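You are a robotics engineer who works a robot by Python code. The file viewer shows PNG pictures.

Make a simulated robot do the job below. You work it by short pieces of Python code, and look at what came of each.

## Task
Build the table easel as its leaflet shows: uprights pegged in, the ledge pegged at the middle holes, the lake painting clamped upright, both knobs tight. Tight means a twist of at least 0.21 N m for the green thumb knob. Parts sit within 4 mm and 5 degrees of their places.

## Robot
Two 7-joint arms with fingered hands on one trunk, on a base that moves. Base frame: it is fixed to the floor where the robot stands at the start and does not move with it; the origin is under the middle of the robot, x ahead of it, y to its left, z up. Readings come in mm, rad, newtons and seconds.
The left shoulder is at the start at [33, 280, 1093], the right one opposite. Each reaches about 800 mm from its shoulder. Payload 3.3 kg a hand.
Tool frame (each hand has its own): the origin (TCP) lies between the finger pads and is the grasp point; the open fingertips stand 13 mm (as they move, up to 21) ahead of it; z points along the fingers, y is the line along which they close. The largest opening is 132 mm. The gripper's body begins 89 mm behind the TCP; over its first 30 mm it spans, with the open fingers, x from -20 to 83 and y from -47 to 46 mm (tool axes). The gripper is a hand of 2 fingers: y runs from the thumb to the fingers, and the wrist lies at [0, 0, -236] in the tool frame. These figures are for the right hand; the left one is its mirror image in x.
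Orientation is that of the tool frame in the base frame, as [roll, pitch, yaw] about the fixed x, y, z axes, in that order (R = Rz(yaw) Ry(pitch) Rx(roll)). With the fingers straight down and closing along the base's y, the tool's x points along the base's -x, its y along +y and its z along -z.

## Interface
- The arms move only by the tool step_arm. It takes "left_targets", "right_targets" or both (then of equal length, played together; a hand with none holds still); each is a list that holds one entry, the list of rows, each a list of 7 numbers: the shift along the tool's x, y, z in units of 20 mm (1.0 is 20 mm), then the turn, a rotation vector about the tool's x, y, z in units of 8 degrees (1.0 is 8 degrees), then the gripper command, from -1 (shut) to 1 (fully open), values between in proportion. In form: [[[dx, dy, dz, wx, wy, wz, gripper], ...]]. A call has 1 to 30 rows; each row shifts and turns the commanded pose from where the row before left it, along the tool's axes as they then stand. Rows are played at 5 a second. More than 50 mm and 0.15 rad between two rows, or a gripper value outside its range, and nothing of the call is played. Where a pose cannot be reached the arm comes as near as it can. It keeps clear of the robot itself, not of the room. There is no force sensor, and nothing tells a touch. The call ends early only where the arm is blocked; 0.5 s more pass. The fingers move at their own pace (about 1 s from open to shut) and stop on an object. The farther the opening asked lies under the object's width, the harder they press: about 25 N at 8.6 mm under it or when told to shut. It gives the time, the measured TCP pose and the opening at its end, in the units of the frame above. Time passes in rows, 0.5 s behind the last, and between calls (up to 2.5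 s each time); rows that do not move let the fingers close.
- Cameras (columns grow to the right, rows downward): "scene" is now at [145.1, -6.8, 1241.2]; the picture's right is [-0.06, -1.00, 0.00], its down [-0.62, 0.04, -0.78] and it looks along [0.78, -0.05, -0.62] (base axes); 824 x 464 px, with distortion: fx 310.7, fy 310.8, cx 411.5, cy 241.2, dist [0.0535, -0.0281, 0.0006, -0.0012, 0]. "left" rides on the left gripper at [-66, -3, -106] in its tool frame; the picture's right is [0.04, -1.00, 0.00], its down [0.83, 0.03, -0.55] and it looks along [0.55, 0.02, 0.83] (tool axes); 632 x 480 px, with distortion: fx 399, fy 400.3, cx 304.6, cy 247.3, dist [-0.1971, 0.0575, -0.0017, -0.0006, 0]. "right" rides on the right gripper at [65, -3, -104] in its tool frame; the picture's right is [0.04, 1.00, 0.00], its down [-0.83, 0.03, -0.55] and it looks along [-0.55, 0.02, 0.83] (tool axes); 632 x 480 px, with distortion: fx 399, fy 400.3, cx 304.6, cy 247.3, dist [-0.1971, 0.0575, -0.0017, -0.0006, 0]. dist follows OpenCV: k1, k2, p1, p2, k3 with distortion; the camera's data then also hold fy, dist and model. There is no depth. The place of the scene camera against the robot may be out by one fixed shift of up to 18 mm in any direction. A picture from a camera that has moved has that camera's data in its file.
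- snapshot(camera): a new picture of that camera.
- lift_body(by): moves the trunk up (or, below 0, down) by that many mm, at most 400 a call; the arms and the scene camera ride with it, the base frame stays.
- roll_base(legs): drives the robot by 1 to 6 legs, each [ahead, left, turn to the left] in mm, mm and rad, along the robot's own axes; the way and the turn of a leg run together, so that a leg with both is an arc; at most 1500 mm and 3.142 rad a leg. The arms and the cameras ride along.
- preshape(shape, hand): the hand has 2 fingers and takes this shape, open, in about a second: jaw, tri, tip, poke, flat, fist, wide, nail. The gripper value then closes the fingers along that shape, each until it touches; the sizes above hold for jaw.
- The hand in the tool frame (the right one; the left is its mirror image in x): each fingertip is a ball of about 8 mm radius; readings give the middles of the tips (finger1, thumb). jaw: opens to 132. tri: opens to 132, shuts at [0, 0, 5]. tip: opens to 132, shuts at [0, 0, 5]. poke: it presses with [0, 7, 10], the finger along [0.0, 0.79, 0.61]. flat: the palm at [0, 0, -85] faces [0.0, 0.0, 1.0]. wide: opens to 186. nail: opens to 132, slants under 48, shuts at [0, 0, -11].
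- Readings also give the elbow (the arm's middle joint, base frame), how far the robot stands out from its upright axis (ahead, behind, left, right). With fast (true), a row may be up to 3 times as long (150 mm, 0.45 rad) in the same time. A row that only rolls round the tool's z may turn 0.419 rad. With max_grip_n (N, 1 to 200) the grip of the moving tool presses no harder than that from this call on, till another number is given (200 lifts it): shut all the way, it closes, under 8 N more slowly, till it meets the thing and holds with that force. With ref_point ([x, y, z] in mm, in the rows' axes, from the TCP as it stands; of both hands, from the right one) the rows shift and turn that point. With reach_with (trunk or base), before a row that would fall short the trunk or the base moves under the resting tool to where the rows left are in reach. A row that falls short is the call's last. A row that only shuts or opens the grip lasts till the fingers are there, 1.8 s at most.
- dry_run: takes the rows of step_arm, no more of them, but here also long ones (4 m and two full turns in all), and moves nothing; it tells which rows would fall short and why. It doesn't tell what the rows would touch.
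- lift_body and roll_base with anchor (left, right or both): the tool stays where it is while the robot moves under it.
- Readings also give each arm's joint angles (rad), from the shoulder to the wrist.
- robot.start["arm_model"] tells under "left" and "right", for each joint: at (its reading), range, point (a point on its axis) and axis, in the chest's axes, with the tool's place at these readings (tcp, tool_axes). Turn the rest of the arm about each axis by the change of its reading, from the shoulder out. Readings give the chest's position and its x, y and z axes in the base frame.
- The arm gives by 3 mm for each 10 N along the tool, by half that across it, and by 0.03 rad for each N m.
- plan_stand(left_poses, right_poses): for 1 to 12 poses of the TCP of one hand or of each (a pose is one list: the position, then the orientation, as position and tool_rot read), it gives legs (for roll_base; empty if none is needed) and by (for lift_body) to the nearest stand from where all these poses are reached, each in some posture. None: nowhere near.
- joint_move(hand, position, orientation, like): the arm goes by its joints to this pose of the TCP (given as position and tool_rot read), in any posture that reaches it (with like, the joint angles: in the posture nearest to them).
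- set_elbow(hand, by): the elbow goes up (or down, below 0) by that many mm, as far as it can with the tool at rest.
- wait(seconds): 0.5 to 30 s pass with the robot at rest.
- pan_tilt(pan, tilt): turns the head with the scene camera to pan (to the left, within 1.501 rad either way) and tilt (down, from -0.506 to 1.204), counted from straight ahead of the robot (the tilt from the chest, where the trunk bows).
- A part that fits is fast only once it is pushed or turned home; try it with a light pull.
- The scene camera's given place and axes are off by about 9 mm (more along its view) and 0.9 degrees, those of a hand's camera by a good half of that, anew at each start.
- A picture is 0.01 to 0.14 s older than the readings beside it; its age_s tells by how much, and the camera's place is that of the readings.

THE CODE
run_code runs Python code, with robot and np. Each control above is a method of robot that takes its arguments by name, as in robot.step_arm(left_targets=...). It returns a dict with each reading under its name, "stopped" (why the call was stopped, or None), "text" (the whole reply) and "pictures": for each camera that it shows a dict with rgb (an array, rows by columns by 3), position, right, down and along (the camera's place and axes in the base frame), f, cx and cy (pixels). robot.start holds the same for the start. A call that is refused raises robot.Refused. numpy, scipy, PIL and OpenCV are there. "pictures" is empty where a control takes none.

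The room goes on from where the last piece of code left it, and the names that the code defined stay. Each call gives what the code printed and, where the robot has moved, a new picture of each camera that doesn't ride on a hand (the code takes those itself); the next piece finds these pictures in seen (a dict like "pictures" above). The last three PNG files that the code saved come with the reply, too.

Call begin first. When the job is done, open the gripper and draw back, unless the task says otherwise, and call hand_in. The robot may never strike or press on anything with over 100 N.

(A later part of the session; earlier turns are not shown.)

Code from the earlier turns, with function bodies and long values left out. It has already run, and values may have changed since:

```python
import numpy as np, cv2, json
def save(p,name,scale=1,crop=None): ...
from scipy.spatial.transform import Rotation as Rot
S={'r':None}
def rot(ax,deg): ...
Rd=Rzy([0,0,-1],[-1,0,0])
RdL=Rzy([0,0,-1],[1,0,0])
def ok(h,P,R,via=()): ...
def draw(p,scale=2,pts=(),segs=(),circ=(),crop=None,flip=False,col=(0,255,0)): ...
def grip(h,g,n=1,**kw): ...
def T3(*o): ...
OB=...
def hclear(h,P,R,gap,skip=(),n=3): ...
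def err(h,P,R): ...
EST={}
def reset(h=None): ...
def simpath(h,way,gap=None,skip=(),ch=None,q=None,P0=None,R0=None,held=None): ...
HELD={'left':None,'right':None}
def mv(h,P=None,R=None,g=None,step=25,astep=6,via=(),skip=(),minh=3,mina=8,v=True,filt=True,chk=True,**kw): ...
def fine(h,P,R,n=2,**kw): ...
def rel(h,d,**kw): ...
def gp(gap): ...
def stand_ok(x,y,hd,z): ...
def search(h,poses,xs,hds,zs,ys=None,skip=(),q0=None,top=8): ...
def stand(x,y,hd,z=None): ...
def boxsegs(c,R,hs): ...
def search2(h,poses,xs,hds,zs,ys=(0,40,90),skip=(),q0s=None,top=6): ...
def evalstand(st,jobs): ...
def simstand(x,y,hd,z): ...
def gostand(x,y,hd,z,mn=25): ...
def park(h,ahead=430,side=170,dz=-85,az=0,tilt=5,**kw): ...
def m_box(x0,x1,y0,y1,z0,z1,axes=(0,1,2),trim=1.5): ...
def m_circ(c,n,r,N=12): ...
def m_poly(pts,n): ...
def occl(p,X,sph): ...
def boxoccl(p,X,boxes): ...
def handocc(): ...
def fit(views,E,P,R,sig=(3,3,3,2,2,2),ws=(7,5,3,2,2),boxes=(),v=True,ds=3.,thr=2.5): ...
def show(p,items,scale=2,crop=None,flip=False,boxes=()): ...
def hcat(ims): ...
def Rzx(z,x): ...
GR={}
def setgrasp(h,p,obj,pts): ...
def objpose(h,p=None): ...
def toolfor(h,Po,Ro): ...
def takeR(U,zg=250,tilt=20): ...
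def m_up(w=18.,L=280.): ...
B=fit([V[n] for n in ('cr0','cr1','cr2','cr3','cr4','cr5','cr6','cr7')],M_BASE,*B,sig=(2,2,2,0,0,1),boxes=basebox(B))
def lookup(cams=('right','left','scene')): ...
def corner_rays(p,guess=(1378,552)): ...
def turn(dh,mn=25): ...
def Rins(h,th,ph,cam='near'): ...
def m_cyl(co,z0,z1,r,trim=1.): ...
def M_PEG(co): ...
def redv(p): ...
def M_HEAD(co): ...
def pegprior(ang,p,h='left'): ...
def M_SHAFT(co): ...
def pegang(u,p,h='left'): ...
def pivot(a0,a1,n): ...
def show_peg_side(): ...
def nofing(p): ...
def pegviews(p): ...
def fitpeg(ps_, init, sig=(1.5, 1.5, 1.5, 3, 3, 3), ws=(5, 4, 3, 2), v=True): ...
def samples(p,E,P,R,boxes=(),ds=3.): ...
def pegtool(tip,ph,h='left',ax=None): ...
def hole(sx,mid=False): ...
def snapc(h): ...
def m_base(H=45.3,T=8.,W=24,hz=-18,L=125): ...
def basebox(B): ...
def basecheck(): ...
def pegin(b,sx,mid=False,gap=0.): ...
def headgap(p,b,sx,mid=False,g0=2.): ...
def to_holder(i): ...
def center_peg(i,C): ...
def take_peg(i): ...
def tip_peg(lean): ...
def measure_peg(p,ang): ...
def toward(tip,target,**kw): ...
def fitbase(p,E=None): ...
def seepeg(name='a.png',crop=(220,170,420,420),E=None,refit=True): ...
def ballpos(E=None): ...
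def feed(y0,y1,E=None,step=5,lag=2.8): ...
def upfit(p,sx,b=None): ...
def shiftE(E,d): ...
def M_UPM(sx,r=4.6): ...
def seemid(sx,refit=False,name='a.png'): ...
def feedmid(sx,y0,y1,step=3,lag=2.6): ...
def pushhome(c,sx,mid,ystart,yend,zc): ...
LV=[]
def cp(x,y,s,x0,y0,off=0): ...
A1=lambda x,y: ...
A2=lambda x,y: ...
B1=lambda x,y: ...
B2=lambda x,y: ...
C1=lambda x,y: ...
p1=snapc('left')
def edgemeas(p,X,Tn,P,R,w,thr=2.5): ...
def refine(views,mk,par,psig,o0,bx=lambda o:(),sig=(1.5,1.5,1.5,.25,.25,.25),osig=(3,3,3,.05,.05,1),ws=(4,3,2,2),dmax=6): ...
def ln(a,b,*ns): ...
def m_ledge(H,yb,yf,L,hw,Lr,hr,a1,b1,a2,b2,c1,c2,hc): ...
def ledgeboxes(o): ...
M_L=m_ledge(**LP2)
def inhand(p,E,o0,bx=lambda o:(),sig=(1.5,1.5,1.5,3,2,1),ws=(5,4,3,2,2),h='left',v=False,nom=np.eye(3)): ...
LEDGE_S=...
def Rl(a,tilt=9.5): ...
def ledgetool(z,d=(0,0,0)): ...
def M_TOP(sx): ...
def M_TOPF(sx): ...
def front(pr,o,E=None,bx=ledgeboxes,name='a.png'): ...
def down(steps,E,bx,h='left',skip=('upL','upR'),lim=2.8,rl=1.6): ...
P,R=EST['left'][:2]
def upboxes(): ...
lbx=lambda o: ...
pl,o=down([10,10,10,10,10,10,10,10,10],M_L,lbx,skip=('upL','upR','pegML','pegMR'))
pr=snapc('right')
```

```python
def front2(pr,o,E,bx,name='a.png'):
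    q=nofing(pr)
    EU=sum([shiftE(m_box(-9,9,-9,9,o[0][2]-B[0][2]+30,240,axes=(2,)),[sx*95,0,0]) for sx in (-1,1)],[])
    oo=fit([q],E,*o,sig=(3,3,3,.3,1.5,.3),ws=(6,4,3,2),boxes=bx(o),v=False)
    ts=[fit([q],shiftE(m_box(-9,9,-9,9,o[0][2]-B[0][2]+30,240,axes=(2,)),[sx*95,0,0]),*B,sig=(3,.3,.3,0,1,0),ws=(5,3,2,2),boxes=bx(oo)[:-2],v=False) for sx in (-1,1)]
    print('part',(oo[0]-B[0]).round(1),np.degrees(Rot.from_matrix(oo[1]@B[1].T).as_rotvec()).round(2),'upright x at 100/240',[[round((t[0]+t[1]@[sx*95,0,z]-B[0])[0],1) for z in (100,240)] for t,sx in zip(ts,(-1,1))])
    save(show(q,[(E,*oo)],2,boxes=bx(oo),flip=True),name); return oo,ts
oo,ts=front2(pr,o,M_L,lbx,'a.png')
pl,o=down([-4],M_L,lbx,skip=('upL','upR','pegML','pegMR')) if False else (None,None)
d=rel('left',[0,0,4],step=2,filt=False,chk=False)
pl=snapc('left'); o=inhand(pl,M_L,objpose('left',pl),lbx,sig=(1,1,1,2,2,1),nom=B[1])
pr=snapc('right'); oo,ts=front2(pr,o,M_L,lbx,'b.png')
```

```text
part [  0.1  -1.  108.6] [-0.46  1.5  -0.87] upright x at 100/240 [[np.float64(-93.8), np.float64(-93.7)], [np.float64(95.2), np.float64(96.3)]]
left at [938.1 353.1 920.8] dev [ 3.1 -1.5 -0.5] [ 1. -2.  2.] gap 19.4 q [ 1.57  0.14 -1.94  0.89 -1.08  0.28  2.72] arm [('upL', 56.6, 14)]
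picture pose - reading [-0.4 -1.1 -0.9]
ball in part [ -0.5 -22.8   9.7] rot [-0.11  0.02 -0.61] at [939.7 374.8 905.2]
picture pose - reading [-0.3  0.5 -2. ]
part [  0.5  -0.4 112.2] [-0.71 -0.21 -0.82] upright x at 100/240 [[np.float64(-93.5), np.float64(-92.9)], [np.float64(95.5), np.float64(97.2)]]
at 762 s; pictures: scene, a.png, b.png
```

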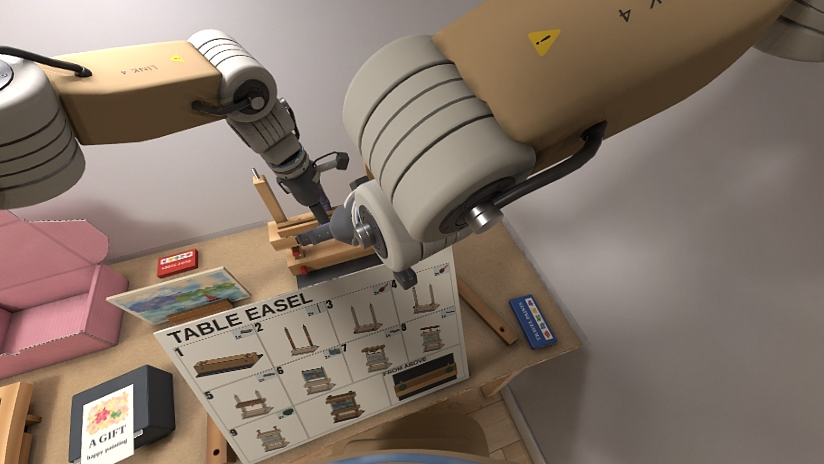

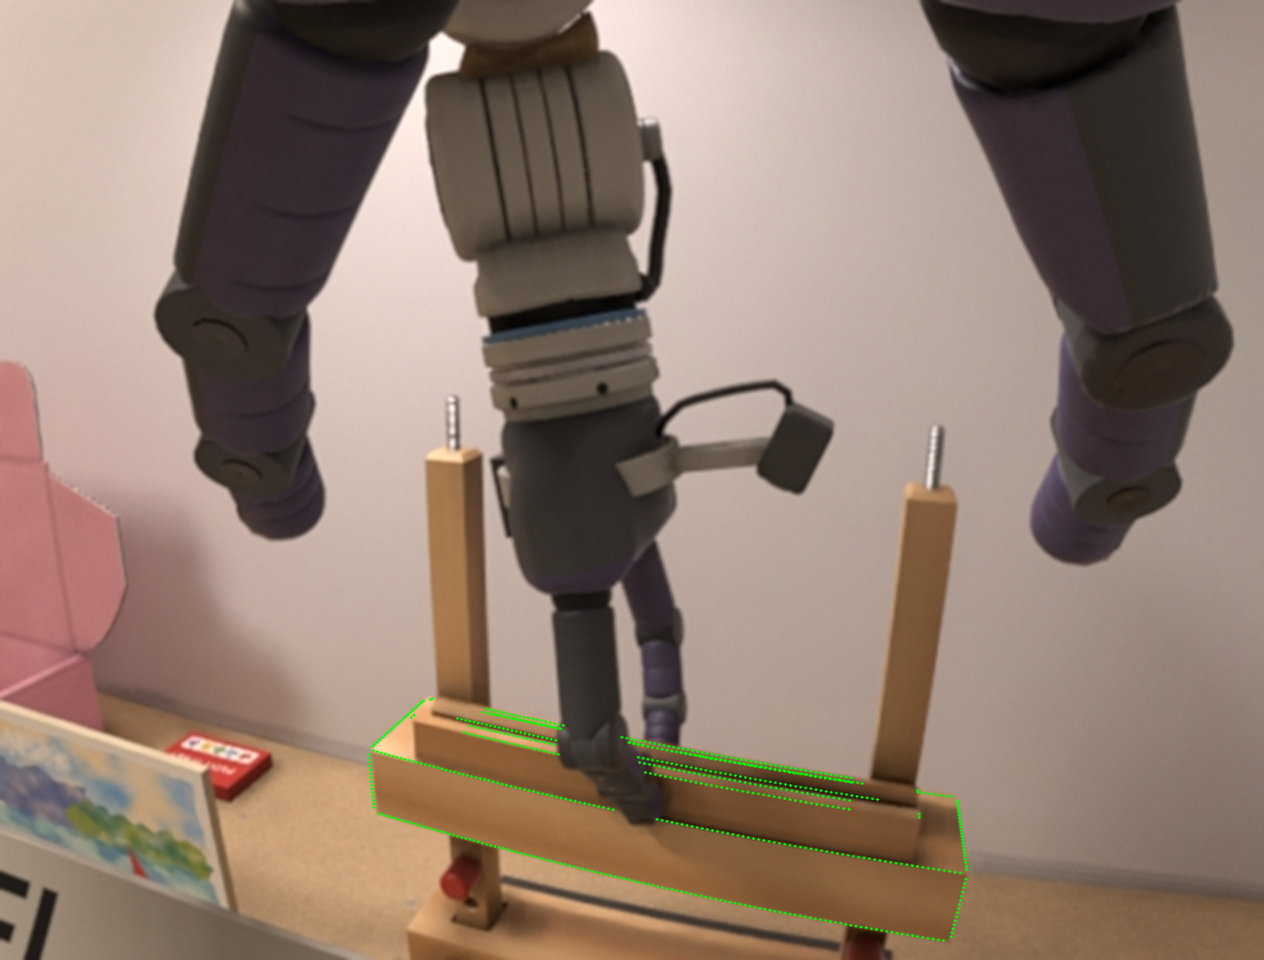

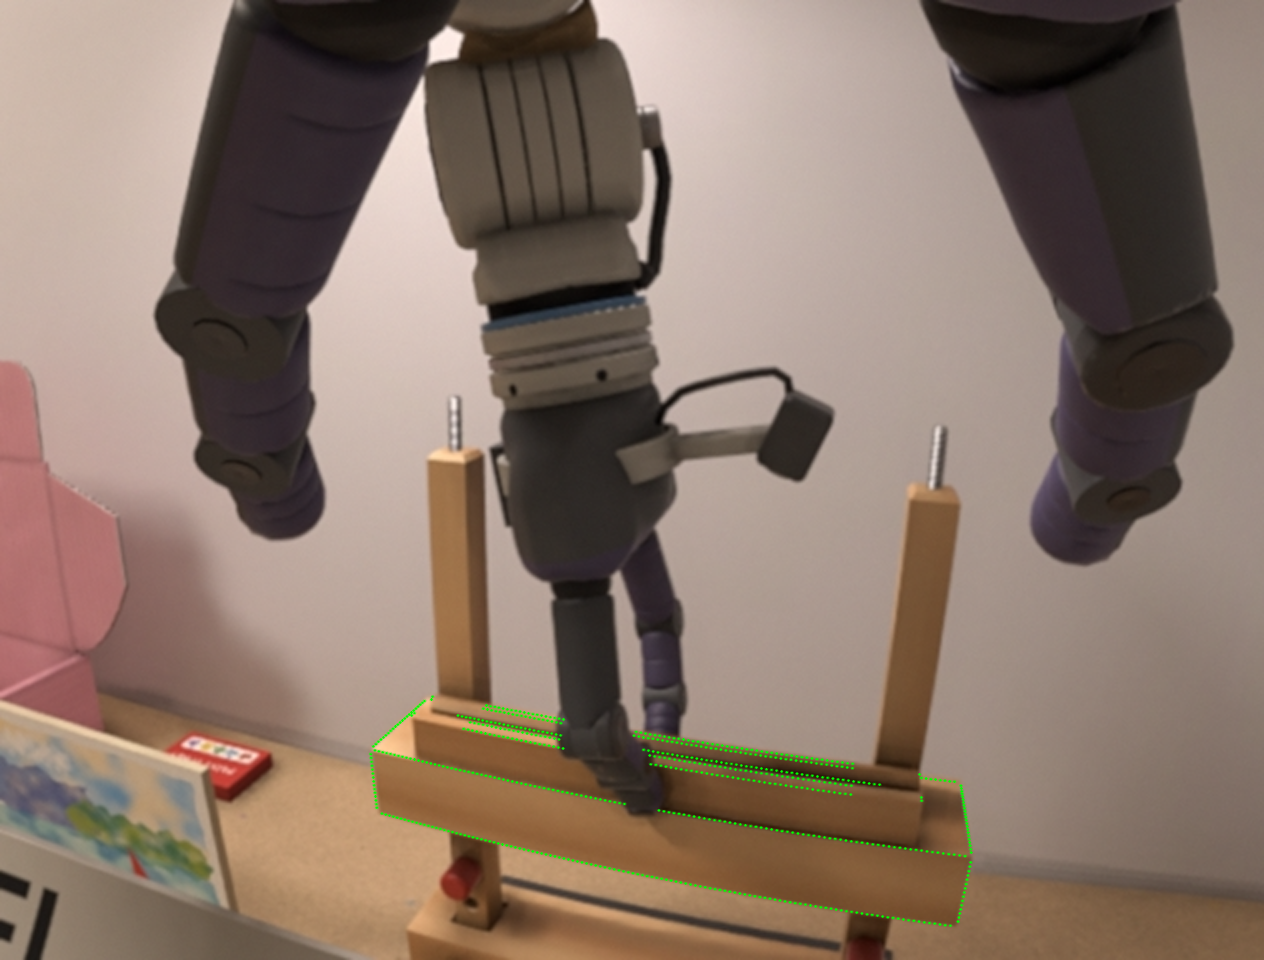

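```python
P,R=EST['left'][:2]; mv('left',P+[-2.2,1.2,0],rot('z',0.3)@R,filt=False,v=True,chk=False)
sk=('upL','upR','pegML','pegMR')
pl,o=down([4,4,5,5,5],M_L,lbx,skip=sk)
pr=snapc('right'); oo,ts=front2(pr,o,M_L,lbx,'b.png')
```

```text
left at [933.6 354.2 919.6] dev [ 0.8 -1.5 -1.7] [-3. -2.  4.] gap 19.4 q [ 1.57  0.14 -1.94  0.88 -1.08  0.28  2.72] arm [('upL', 54.9, 14)]
picture pose - reading [ 0.9 -2.   0.3]
z 109.8 xy [0.2 0. ] rot [-0.5  0.7 -0.2] | dev [ 2.2 -0.  -0.8] slip [ 0.3  0.1 -0.1] [-0.2  0.7 -0.5] gap 19.4
picture pose - reading [ 1.1 -0.7 -1.9]
z 104.1 xy [0.1 0.8] rot [-0.5 -0.1  0. ] | dev [ 2.  -0.5  0. ] slip [ 0.2  0.1 -0.3] [-0.2 -0.  -0.4] gap 19.4
z 99.9 xy [-1.1  0.9] rot [-0.5  0.2 -0.1] | dev [ 1.7 -0.4 -1. ] slip [-0.1  0.1 -0.4] [-0.2  0.2 -0.4] gap 19.4
picture pose - reading [ 0.8 -2.1 -0.9]
z 95.0 xy [-0.9 -0.9] rot [-0.3  0.4 -0.2] | dev [ 1.5 -0.9 -0.4] slip [ 0.   0.1 -0.1] [-0.2  0.5 -0.6] gap 19.4
picture pose - reading [ 0.1  0.3 -1. ]
z 90.1 xy [-0.3  1.4] rot [-0.4  0.7 -0.1] | dev [ 2.3 -1.  -0.2] slip [ 0.5  0.1 -0. ] [-0.2  0.8 -0.5] gap 19.4
picture pose - reading [-0.2  0.6 -2.1]
part [-1.7  0.2 90.5] [-1.02 -0.07 -0.66] upright x at 100/240 [[np.float64(-95.2), np.float64(-97.0)], [np.float64(93.2), np.float64(92.4)]]
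at 766 s; pictures: scene, b.png
```

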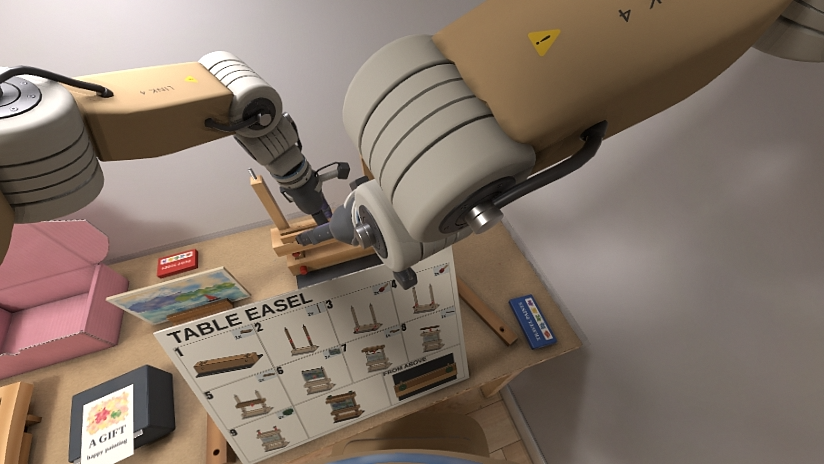

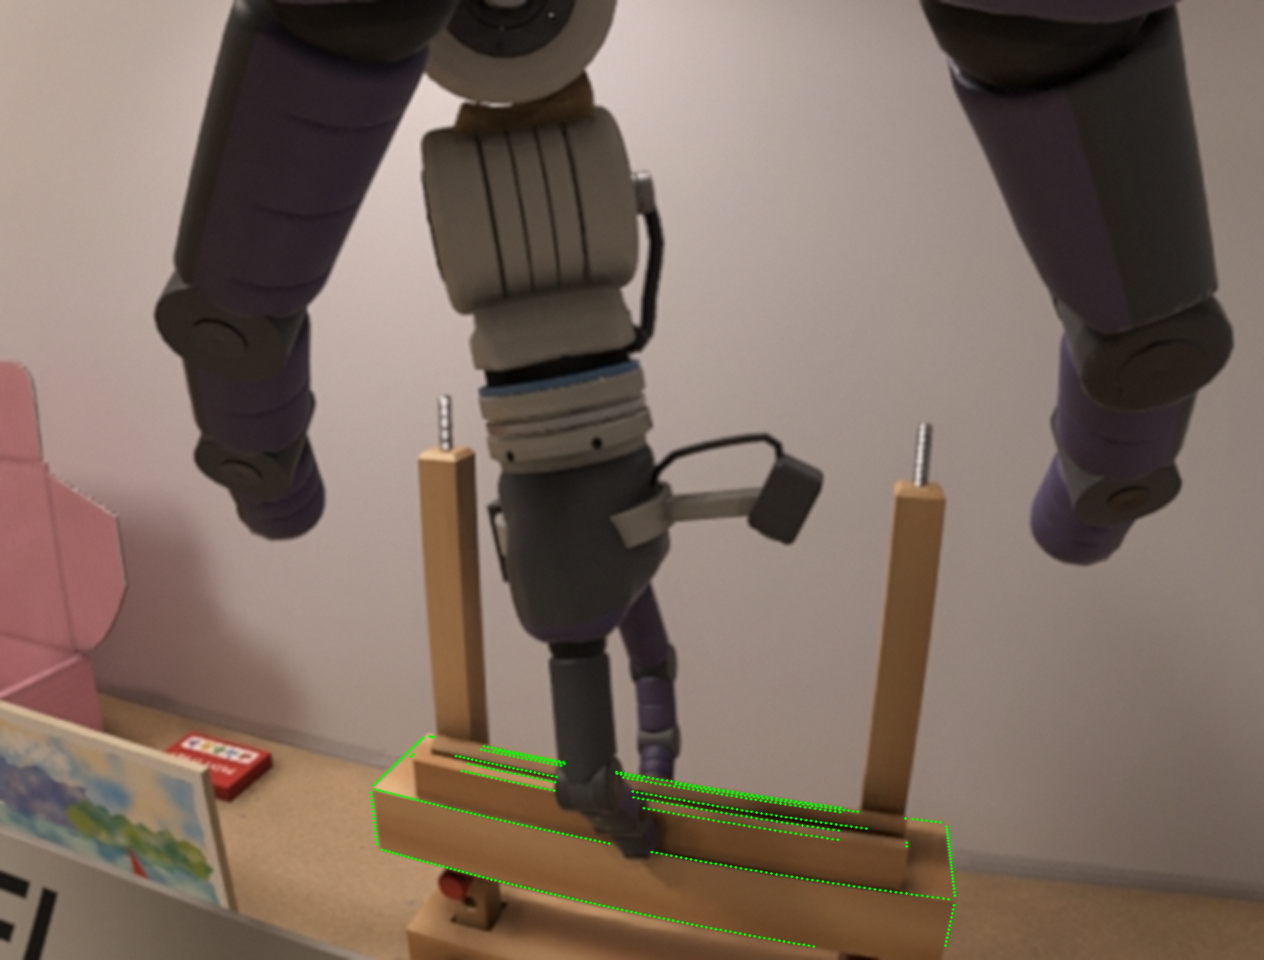

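```python
rel('left',[0.6,0,0],filt=False,chk=False,v=False)
pl,o=down([4,3,2,2,2,2,2],M_L,lbx,skip=sk+('base',),lim=1.6)
pr=snapc('right'); oo,ts=front2(pr,o,M_L,lbx,'b.png')
```

```text
picture pose - reading [ 1.2 -1.9 -0.8]
z 85.9 xy [ 0.7 -0.5] rot [-0.5  0.7 -0. ] | dev [ 1.9 -0.7 -0.4] slip [ 0.3  0.1 -0.2] [-0.2  0.6 -0.5] gap 19.4
picture pose - reading [ 1.  -1.4  0.5]
z 82.5 xy [ 0.8 -0.4] rot [-0.5  0.7 -0. ] | dev [ 2.2 -1.  -2.1] slip [ 0.3  0.1 -0.3] [-0.3  0.8 -0.4] gap 19.4
picture pose - reading [ 0.3 -1.8 -0.1]
z 81.3 xy [-0.9 -0.7] rot [-0.5  0.3 -0.1] | dev [ 1.3 -0.9 -0.8] slip [ 0.2  0.1 -0.2] [-0.2  0.4 -0.6] gap 19.4
picture pose - reading [ 1.1 -0.1 -0.8]
z 79.0 xy [1.7 1.3] rot [-0.5  0.8 -0.2] | dev [ 2.9 -0.6 -0.3] slip [ 0.3  0.1 -0.2] [-0.2  0.8 -0.5] gap 19.4
picture pose - reading [ 0.4 -1.3  0. ]
z 77.8 xy [0.9 1.1] rot [-0.5 -0.1 -0.3] | dev [ 3.   0.3 -0.4] slip [ 0.   0.1 -0.2] [-0.3  0.  -0.7] gap 19.5
z 78.2 xy [0.2 1.5] rot [-0.2 -0.  -0.4] | dev [ 2.8 -0.4  1.2] slip [0.4 0.1 0.4] [-0.1  0.  -0.7] gap 19.0
z 78.1 xy [0.2 1.4] rot [-0.  -0.  -0.4] | dev [ 2.1 -0.4  2.7] slip [0.3 0.2 0.7] [-0.   0.1 -0.8] gap 19.5
STOP
picture pose - reading [-0.2  1.   0.2]
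part [-0.5  1.2 79.5] [-0.63 -0.44 -0.69] upright x at 100/240 [[np.float64(-93.7), np.float64(-94.0)], [np.float64(94.0), np.float64(94.2)]]
at 770 s; pictures: scene, b.png
```

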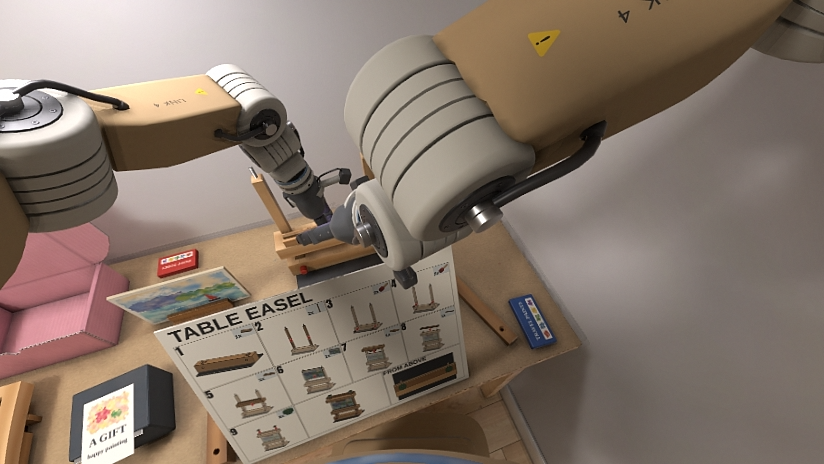

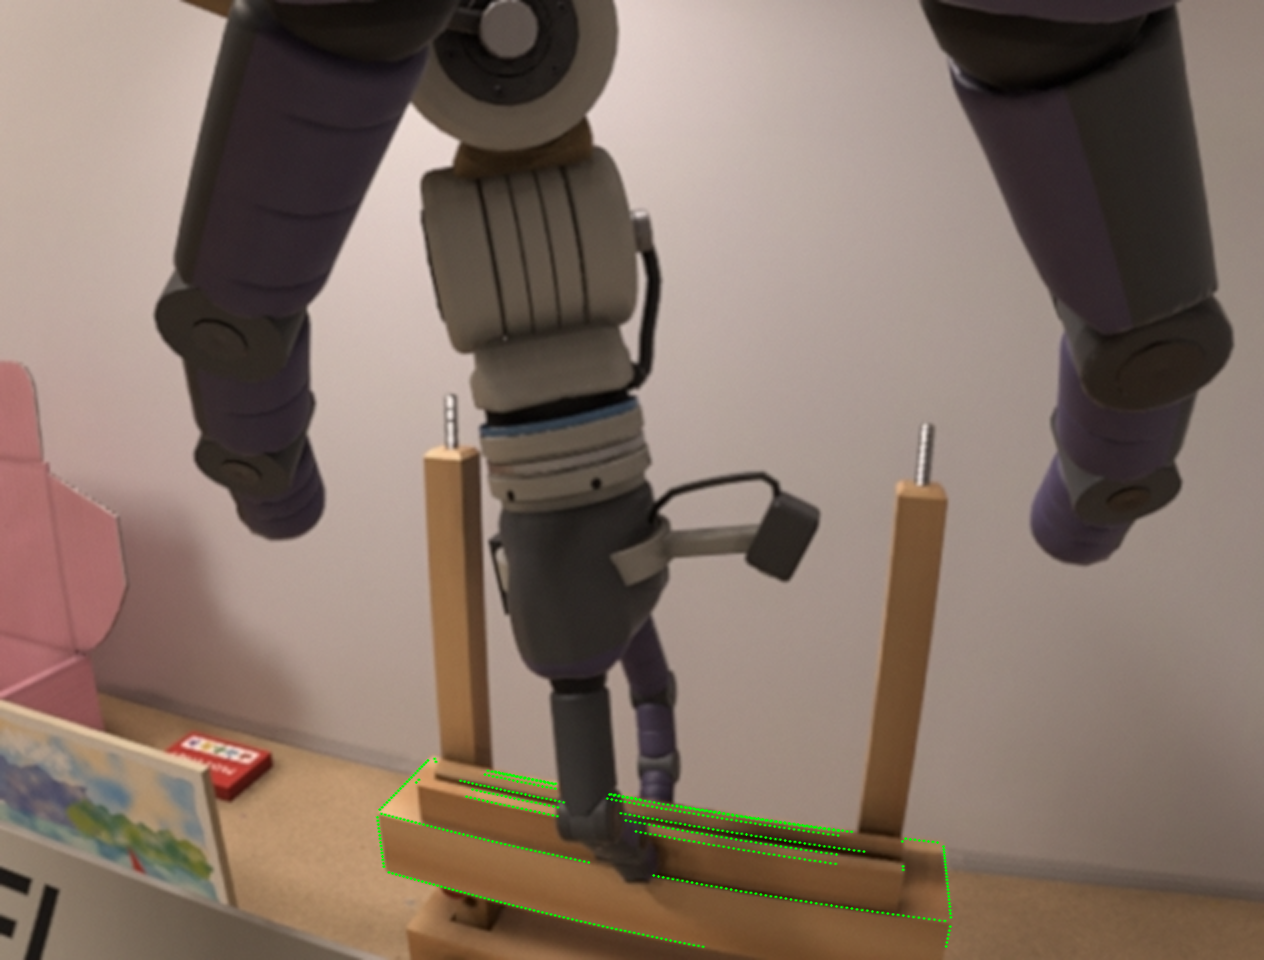

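```python
rel('left',[0,0,2.5],filt=False,chk=False,v=False)
print(grip('left',gp(40))); HELD['left']=None
LE=(B[0]+B[1]@[0,0,79],B[1])
OB['ledge']=(LE[0]+B[1]@[0,-8,-17],B[1],np.array([125.,25,17])); OB['rail']=(LE[0]+B[1]@[0,-21.5,10],B[1],np.array([104.,11,10]))
rel('left',[0,0,40],step=10,minh=-3)
pl=snapc('left'); o=fit([nofing(pl)],M_L,*LE,sig=(2,2,2,1,1,1),boxes=lbx(LE)); print(o[0]-B[0],np.degrees(Rot.from_matrix(o[1]@B[1].T).as_rotvec()))
rel('left',[0,-15,110],step=15)
park('right',side=90,ahead=400,dz=-110,az=20)
save(show(pl,[(M_L,*o)],1.5,boxes=lbx(o)),'a.png')
```

```text
47.0
left at [935.4 353.7 923.1] dev [ 2.  -2.  -0.7] [-0. -2.  3.] gap 42.1 q [ 1.56  0.14 -1.91  0.87 -1.1   0.26  2.7 ] arm [('upL', 58.6, 14)]
picture pose - reading [ 1.1  0.1 -0.2]
fit P [936.96 376.76 869.03] d [-0.63  0.33 -2.12] rot [-0.5  -0.17 -0.65] n 285 med 0.24 sd [0.87 0.12 0.47 0.27 0.27 0.04]
[-0.632  0.331 76.884] [-0.499 -0.171 -0.646]
left at [ 934.8  339.7 1033.6] dev [0.4 0.  0.2] [ 2. -2.  3.] gap 41.5 q [ 1.77  0.21 -1.76  1.06 -1.33  0.28  2.78] arm [('lamp', 120.9, 11)]
right at [1124.2  159.5 1178.9] dev [1.9 0.  2.4] [1. 9. 0.] gap 130.7 q [ 2.37  0.04 -1.96  1.5  -1.26  0.73  1.08] arm [('wallR', 81.8, 7)]
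at 778 s; pictures: scene, a.png
```

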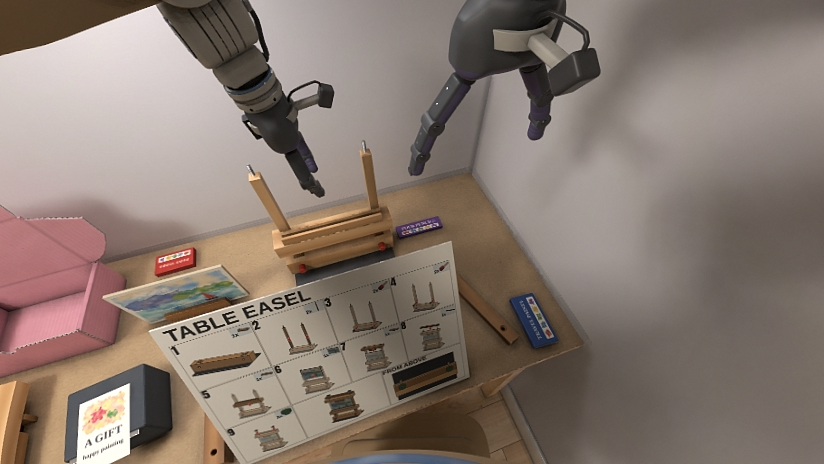

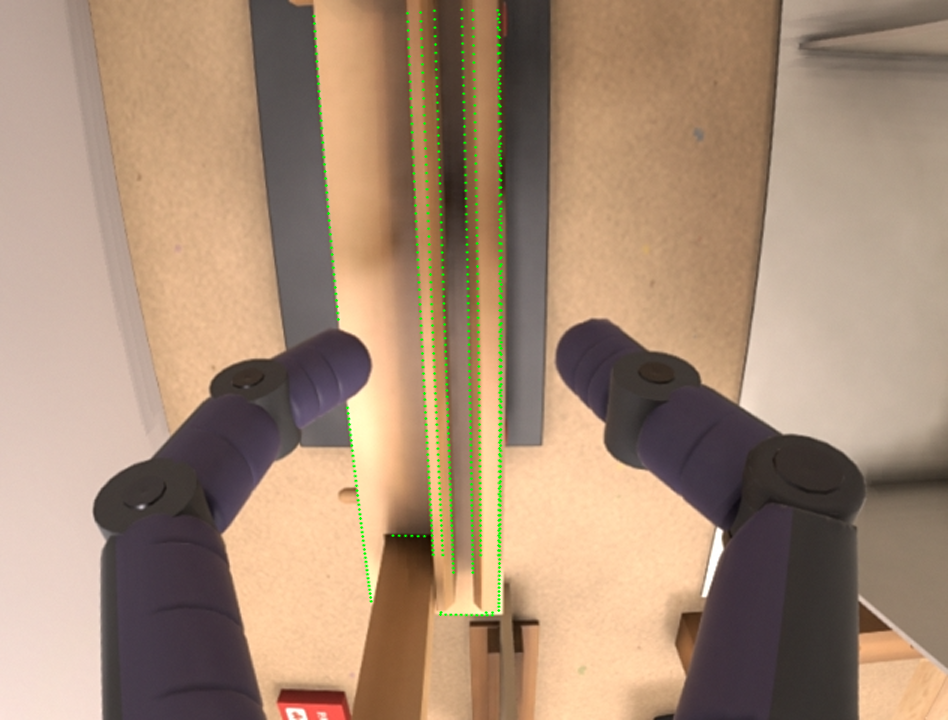

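```python
def m_paint(W,Hh,T): return m_box(-W,W,-T,T,-Hh,0)
def pbx(o): return [(o[0]+o[1]@[0,0,-65],o[1],np.array([98.,2,63]))]
PS=[(np.array([616,345,752.]),np.eye(3),np.array([62.,28,16]))]
vs=[nofing(v) for v in LV+[p1]]
PP,os_,PG=refine(vs,m_paint,dict(W=100.,Hh=130.,T=3.),dict(W=2,Hh=4,T=.7),(np.array([615.5,344,873.]),np.eye(3)),bx=lambda o:PS,osig=(3,3,3,1.5,.3,1),ws=(8,5,3,2,2))
M_P=m_paint(**PP)
save(hcat([show(vs[0],[(M_P,*os_[0])],1.3,boxes=PS),show(vs[1],[(M_P,*os_[1])],1.3,boxes=PS)]),'a.png')
save(hcat([show(vs[3],[(M_P,*os_[3])],1.3,boxes=PS),draw(pl,5,crop=(290,355,420,480))[:624]]),'b.png')
```

```text
{'W': 99.82, 'Hh': 128.76, 'T': 2.91} med 0.11200000000000002 pose [615.1 342.3 872.3] [ 0.03  0.   -0.72]
[[ 0.6  0.7 -0.9  0.1 -0.  -0. ]
 [ 0.5 -0.9  0.6 -0.1 -0.  -0. ]
 [-0.3 -0.6  0.  -0.   0.   0. ]
 [-0.8  0.4  0.1 -0.   0.1  0. ]
 [-0.  -0.   0.   0.1 -0.  -0. ]]
at 778 s; pictures: a.png, b.png
```

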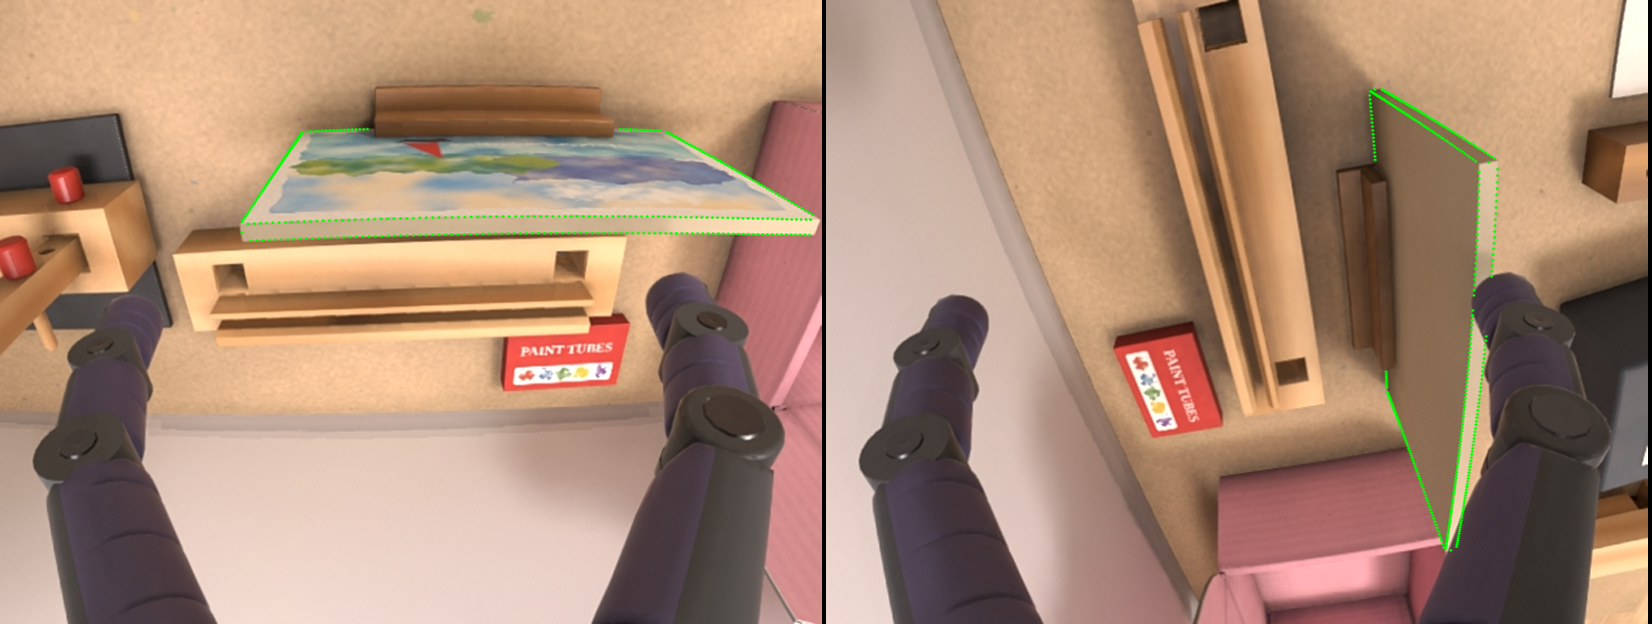

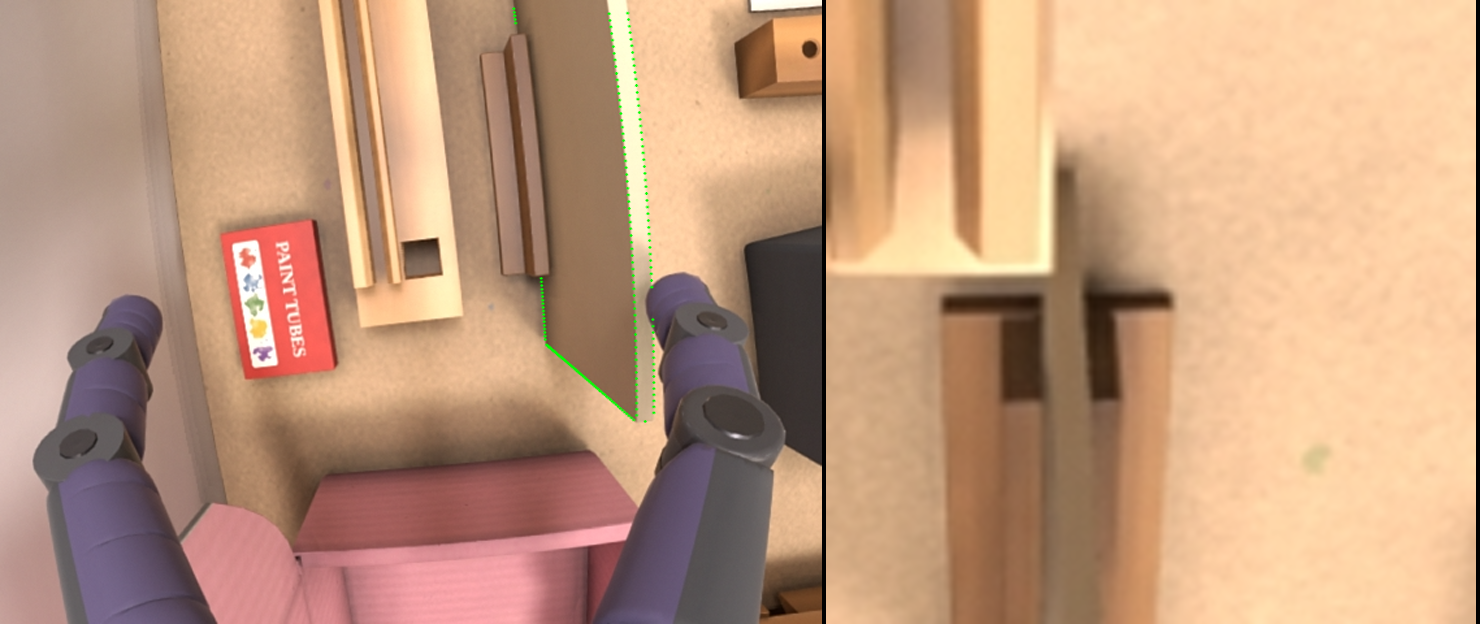

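```python
Rq=rot('z',-0.7)@rot('y',-15)@rot('z',90)@RdL
Pq=np.array([615.1,342.3,872.3-16])-5*Rq[:,2]
way=[(np.array([930,290,1040.]),Rq),(np.array([740,290,1020.]),Rq),(Pq+[0,0,60],Rq)]
print(simpath('left',way))
print(ok('left',[937,356,990],Rq,via=way+[(Pq,Rq),(Pq+[0,0,45],Rq),(np.array([700,300,1000.]),Rq),(np.array([740,295,1025.]),Rq),(np.array([937,300,1025.]),Rq),(np.array([937,356,1025.]),Rq)]))
```

```text
{'hand': [('upL', 15.0, 5), ('paint', 40.3, 0), ('leaf', 74.0, 15)], 'arm': [('lamp', 123.1, 12), ('lid', 151.6, 14)], 'err': np.float64(0.0), 'margin': np.float64(0.02), 'q': array([ 1.547,  1.084, -1.799,  1.314, -1.176,  0.27 ,  2.15 ])}
(True, 'every row is in reach\nleft fingertips at the last pose, as now bent (base frame): [[1502.0, 7.0, 985.0], [1476.0, -45.0, 986.0]]')
at 778 s; pictures: scene
```

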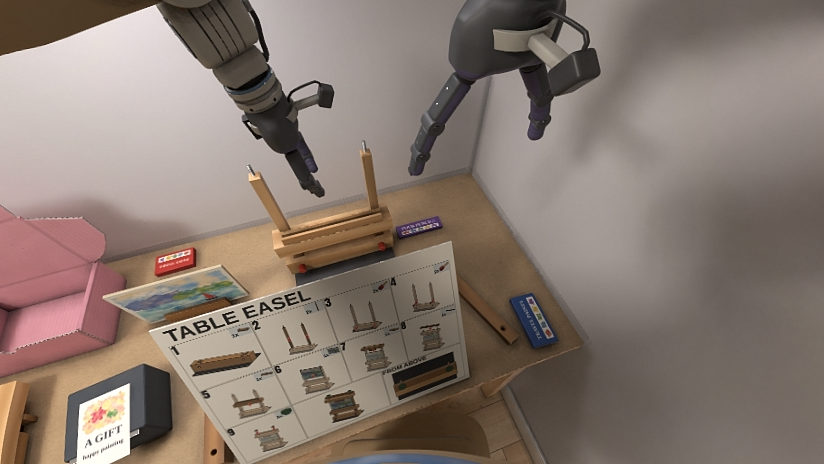

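```python
grip('left',gp(24))
mv('left',*way[-1],via=way[:-1],step=20)
pa=snapc('left'); o=fit([nofing(pa)],M_P,*PG,sig=(3,3,1,.5,.3,1),boxes=PS)
fine('left',Pq,Rq,n=2,step=10,skip=['paint'])
pb=snapc('left'); o2=inhand(pb,M_P,PG,lambda o:PS+pbx(o),sig=(3,3,1,.5,.3,1),v=True)
save(hcat([show(pa,[(M_P,*o)],1.3,boxes=PS),show(pb,[(M_P,*o2)],1.3,boxes=PS)]),'a.png')
```

```text
left at [613.9 342.2 919.8] dev [ 0.  -0.1 -1.3] [-2. -0. -4.] gap 24.7 q [ 1.63  1.08 -1.93  1.35 -1.12  0.3   2.2 ] arm [('lid', 154.1, 14)]
picture pose - reading [ 2.1 -0.   0. ]
fit P [615.85 341.22 872.61] d [ 0.71 -1.08  0.27] rot [ 0.    0.02 -0.03] n 123 med 0.12 sd [0.97 0.04 0.87 0.5  0.29 0.04]
left at [613.7 342.1 861.6] dev [-0.1 -0.2  0.5] [-3. -2.  6.] gap 24.7 q [ 1.45  1.03 -1.92  1.25 -0.96  0.3   2.17] arm [('lid', 125.8, 14)]
fit P [615.14 341.9  872.77] d [-0.   -0.4   0.43] rot [ 0.    0.03 -0.  ] n 106 med 0.13 sd [3.   0.05 0.71 0.5  0.29 0.03]
ball in part [ -0.5   0.6 -16. ] rot [ 0.03  0.03 -0.72] at [615.1 341.9 872.8]
at 787 s; pictures: scene, a.png
```

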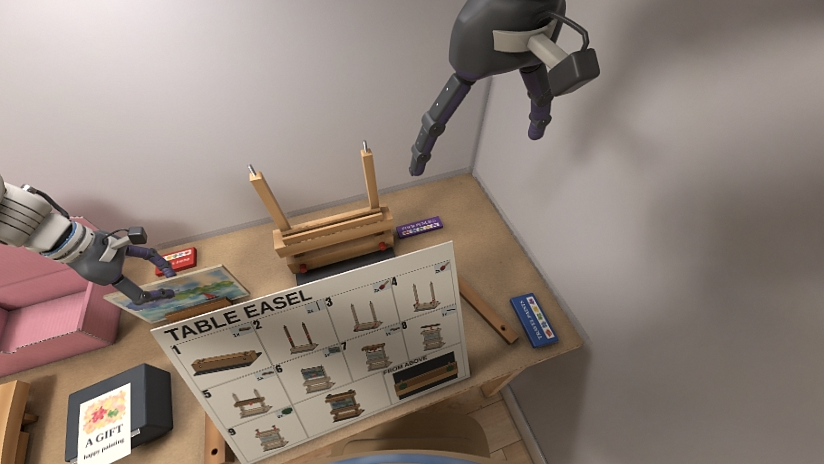

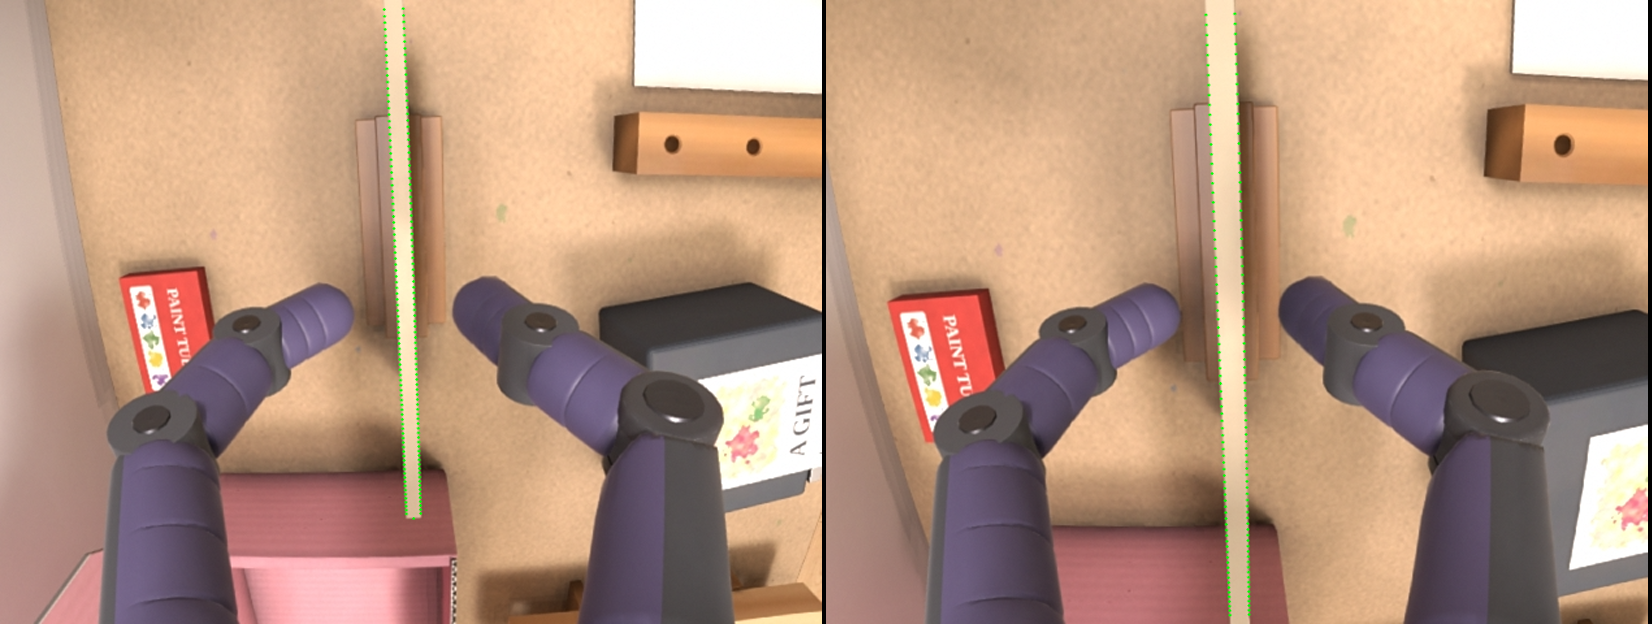

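```python
print(grip('left',-1,n=2,max_grip_n=200))
pb=snapc('left'); o2=inhand(pb,M_P,o2,lambda o:PS+pbx(o),sig=(.3,3,1,.5,.3,1))
PAINT_S=[[x,0,z,6] for x in np.linspace(-95,95,11) for z in (-5,-35,-65,-95,-124)]
setgrasp('left',pb,o2,PAINT_S); del OB['paint']
rel('left',[0,0,12],step=3,filt=False,skip=['pstand'],minh=-3)
pc=snapc('left'); print(S['r']['left_finger_gap'])
rel('left',[0,0,35],step=6,filt=False,skip=['pstand'],minh=-3)
pd_=snapc('left')
save(hcat([draw(pc,1.3),show(pd_,[(M_P,*objpose('left',pd_))],1.3,boxes=pbx(objpose('left',pd_)))]),'a.png')
```

```text
1.5
ball in part [ -0.5  -0.  -17.1] rot [ 0.04  0.07 -0.79] at [615.1 342.5 873.4]
grasp [ -4.9  -0.1 -11.4] ball centre in part [ -0.5  -0.  -17.1]
left at [612.8 342.6 873.2] dev [-1.   0.4 -0.1] [-1.  0.  4.] gap 1.6 q [ 1.48  1.05 -1.92  1.28 -1.    0.29  2.18] arm [('lid', 130.6, 14)]
1.6
left at [612.5 343.4 908.2] dev [-1.2  1.2 -0.1] [-2. -2.  4.] gap 1.6 q [ 1.57  1.08 -1.89  1.33 -1.1   0.29  2.18] arm [('lid', 146.2, 14)]
picture pose - reading [ 0.5 -1.5 -0. ]
at 791 s; pictures: scene, a.png
```

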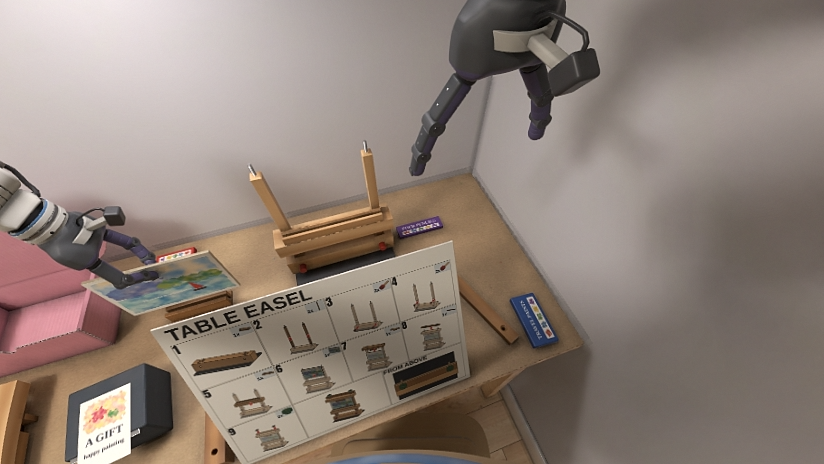

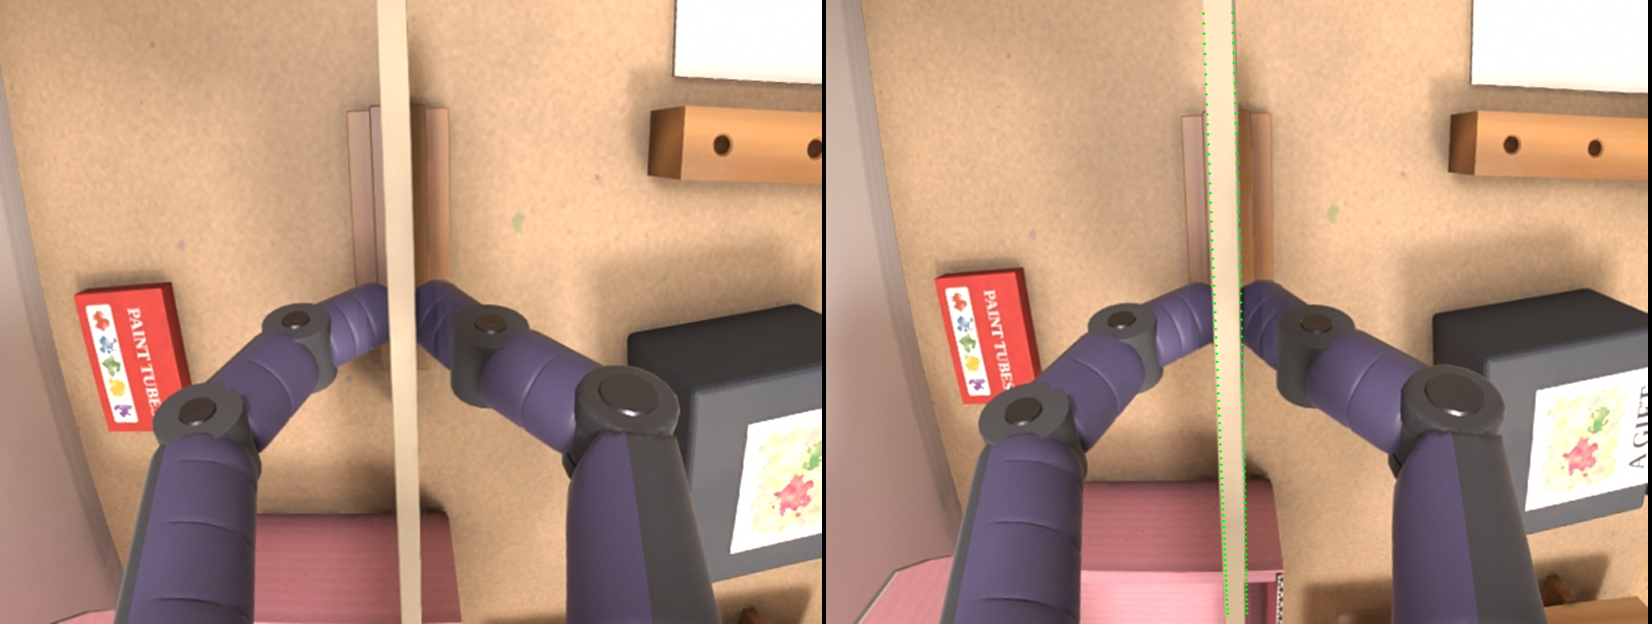

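```python
def painttool(z,d=(0,0,0)): return toolfor('left',B[0]+B[1]@(np.array([0,-20.2,79+129+z])+d),B[1])
Pt,Rt=painttool(33)
way=[(np.array([680,300,985.]),Rt),(np.array([740,290,1028.]),Rt),(np.array([930,290,1028.]),Rt)]
print(simpath('left',way+[(Pt,Rt)],held=HELD['left']))
mv('left',Pt+[0,-15,3],Rt,via=way,step=15,astep=4)
fine('left',Pt,Rt,n=1,step=6,minh=2)
Rv=rot('z',15)@rot('x',25)@Rd; print(simpath('right',[(np.array([1020,240,1010.]),Rv)]))
```

```text
{'hand': [('upR', 4.8, 84), ('upL', 4.8, 34), ('rail', 12.0, 88)], 'arm': [('lamp', 135.2, 12), ('upL', 142.6, 14)], 'err': np.float64(0.0), 'margin': np.float64(0.0), 'q': array([ 1.758,  0.19 , -1.851,  0.912, -1.242,  0.417,  2.691])}
left at [ 934.4  342.1 1022.4] dev [-1.2  0.8 -1.5] [ 2. -2.  6.] gap 1.6 q [ 1.76  0.28 -1.79  1.12 -1.24  0.33  2.8 ] arm [('lamp', 134.0, 10)]
left at [ 936.1  357.  1021.9] dev [0.5 0.7 1. ] [ 1.  0. -3.] gap 1.7 q [ 1.76  0.22 -1.83  0.98 -1.24  0.39  2.72] arm [('lamp', 134.6, 10)]
{'hand': [('leaf', 40.5, 3), ('gusR', 106.8, 0), ('upR', 107.4, 9)], 'arm': [('wallR', 81.1, 7), ('leaf', 167.6, 14)], 'err': np.float64(0.0), 'margin': np.float64(0.25), 'q': array([ 1.961, -0.147, -2.072,  1.544, -0.831, -0.005,  1.149])}
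at 800 s; pictures: scene
```

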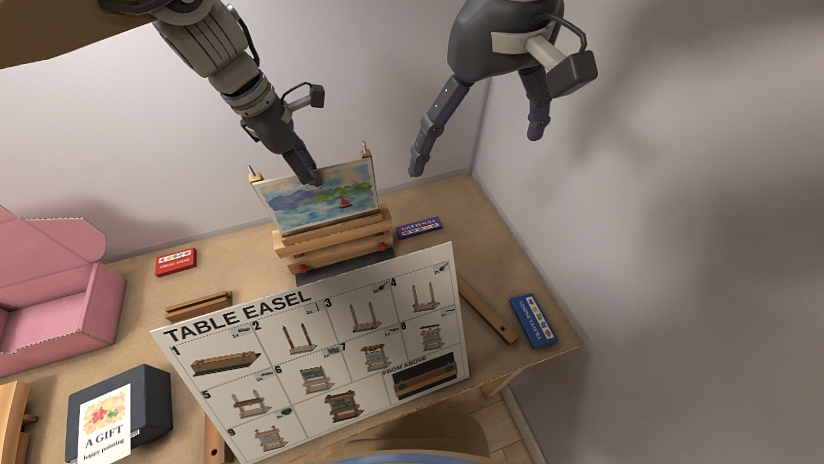

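```python
Rv=rot('z',15)@rot('x',22)@Rd; mv('right',[1000,238,1012],Rv)
def seepaint(name='a.png'):
    pr=snapc('right'); pl=snapc('left'); o0=objpose('left',pl); q=nofing(pr)
    le=fit([q],M_L,*LE,sig=(3,3,3,.3,.3,.5),ws=(6,4,3,2),boxes=lbx(LE)+pbx(o0),v=False)
    op=fit([q],M_P,o0[0]+le[0]-LE[0],o0[1],sig=(2,1.5,2,2,2,.5),ws=(6,4,3,2),boxes=pbx(o0)+ledgeboxes(le),v=False)
    print('R: ledge',(le[0]-LE[0]).round(1),np.degrees(Rot.from_matrix(le[1]@B[1].T).as_rotvec()).round(1),'paint rot',np.degrees(Rot.from_matrix(op[1]@le[1].T).as_rotvec()).round(1),'top',(le[1].T@(op[0]-le[0])).round(1),'bottom corners',[(le[1].T@(op[0]+op[1]@[x,0,-129]-le[0])).round(1) for x in (-100,100)])
    ql=nofing(pl); ol=fit([ql],M_P,*o0,sig=(.1,1,.5,.2,.5,1),ws=(4,3,2),boxes=pbx(o0),v=False)
    pb_=[(ol[0]+ol[1]@[0,0,-65],ol[1],np.array([101.,4,65.5]))]
    l2=fit([ql],M_L,*LE,sig=(1,3,1,.2,.3,1),ws=(5,3,2,2),boxes=lbx(LE)+pb_,v=False)
    print('L: ledge',(l2[0]-LE[0]).round(1),'paint rot',np.degrees(Rot.from_matrix(ol[1]@l2[1].T).as_rotvec()).round(1),'bottom corners',[(l2[1].T@(ol[0]+ol[1]@[x,0,-129]-l2[0])).round(1) for x in (-100,100)])
    save(hcat([show(q,[(M_P,*op),(M_L,*le)],1.6,boxes=pbx(op)+lbx(le),flip=True),show(ql,[(M_P,*ol),(M_L,*l2)],1.6,boxes=pbx(ol)+lbx(l2),crop=(170,0,470,480))]),name)
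    return op,le,ol,l2
op,le,ol,l2=seepaint()
```

```text
right at [ 997.9  237.9 1010. ] dev [-2.1 -0.1 -2. ] [-1. -7. -5.] gap 130.7 q [ 1.97 -0.24 -2.05  1.46 -0.88  0.08  1.17] arm [('wallR', 127.8, 2)]
picture pose - reading [-0.5  0.1 -1.1]
picture pose - reading [ 1.1  0.3 -0.5]
R: ledge [-1.8 -5.4  4.9] [-0.5  0.1 -0.5] paint rot [-0.7  0.1  0.5] top [  3.7 -18.  157.9] bottom corners [array([-96.3, -20.4,  29. ]), array([103.7, -18.8,  28.8])]
L: ledge [ 2.5 -0.1  2.8] paint rot [-0.4  0.2  0.2] bottom corners [array([-100.3,  -20. ,   31.3]), array([ 99.7, -19.4,  30.4])]
at 802 s; pictures: scene, a.png
```

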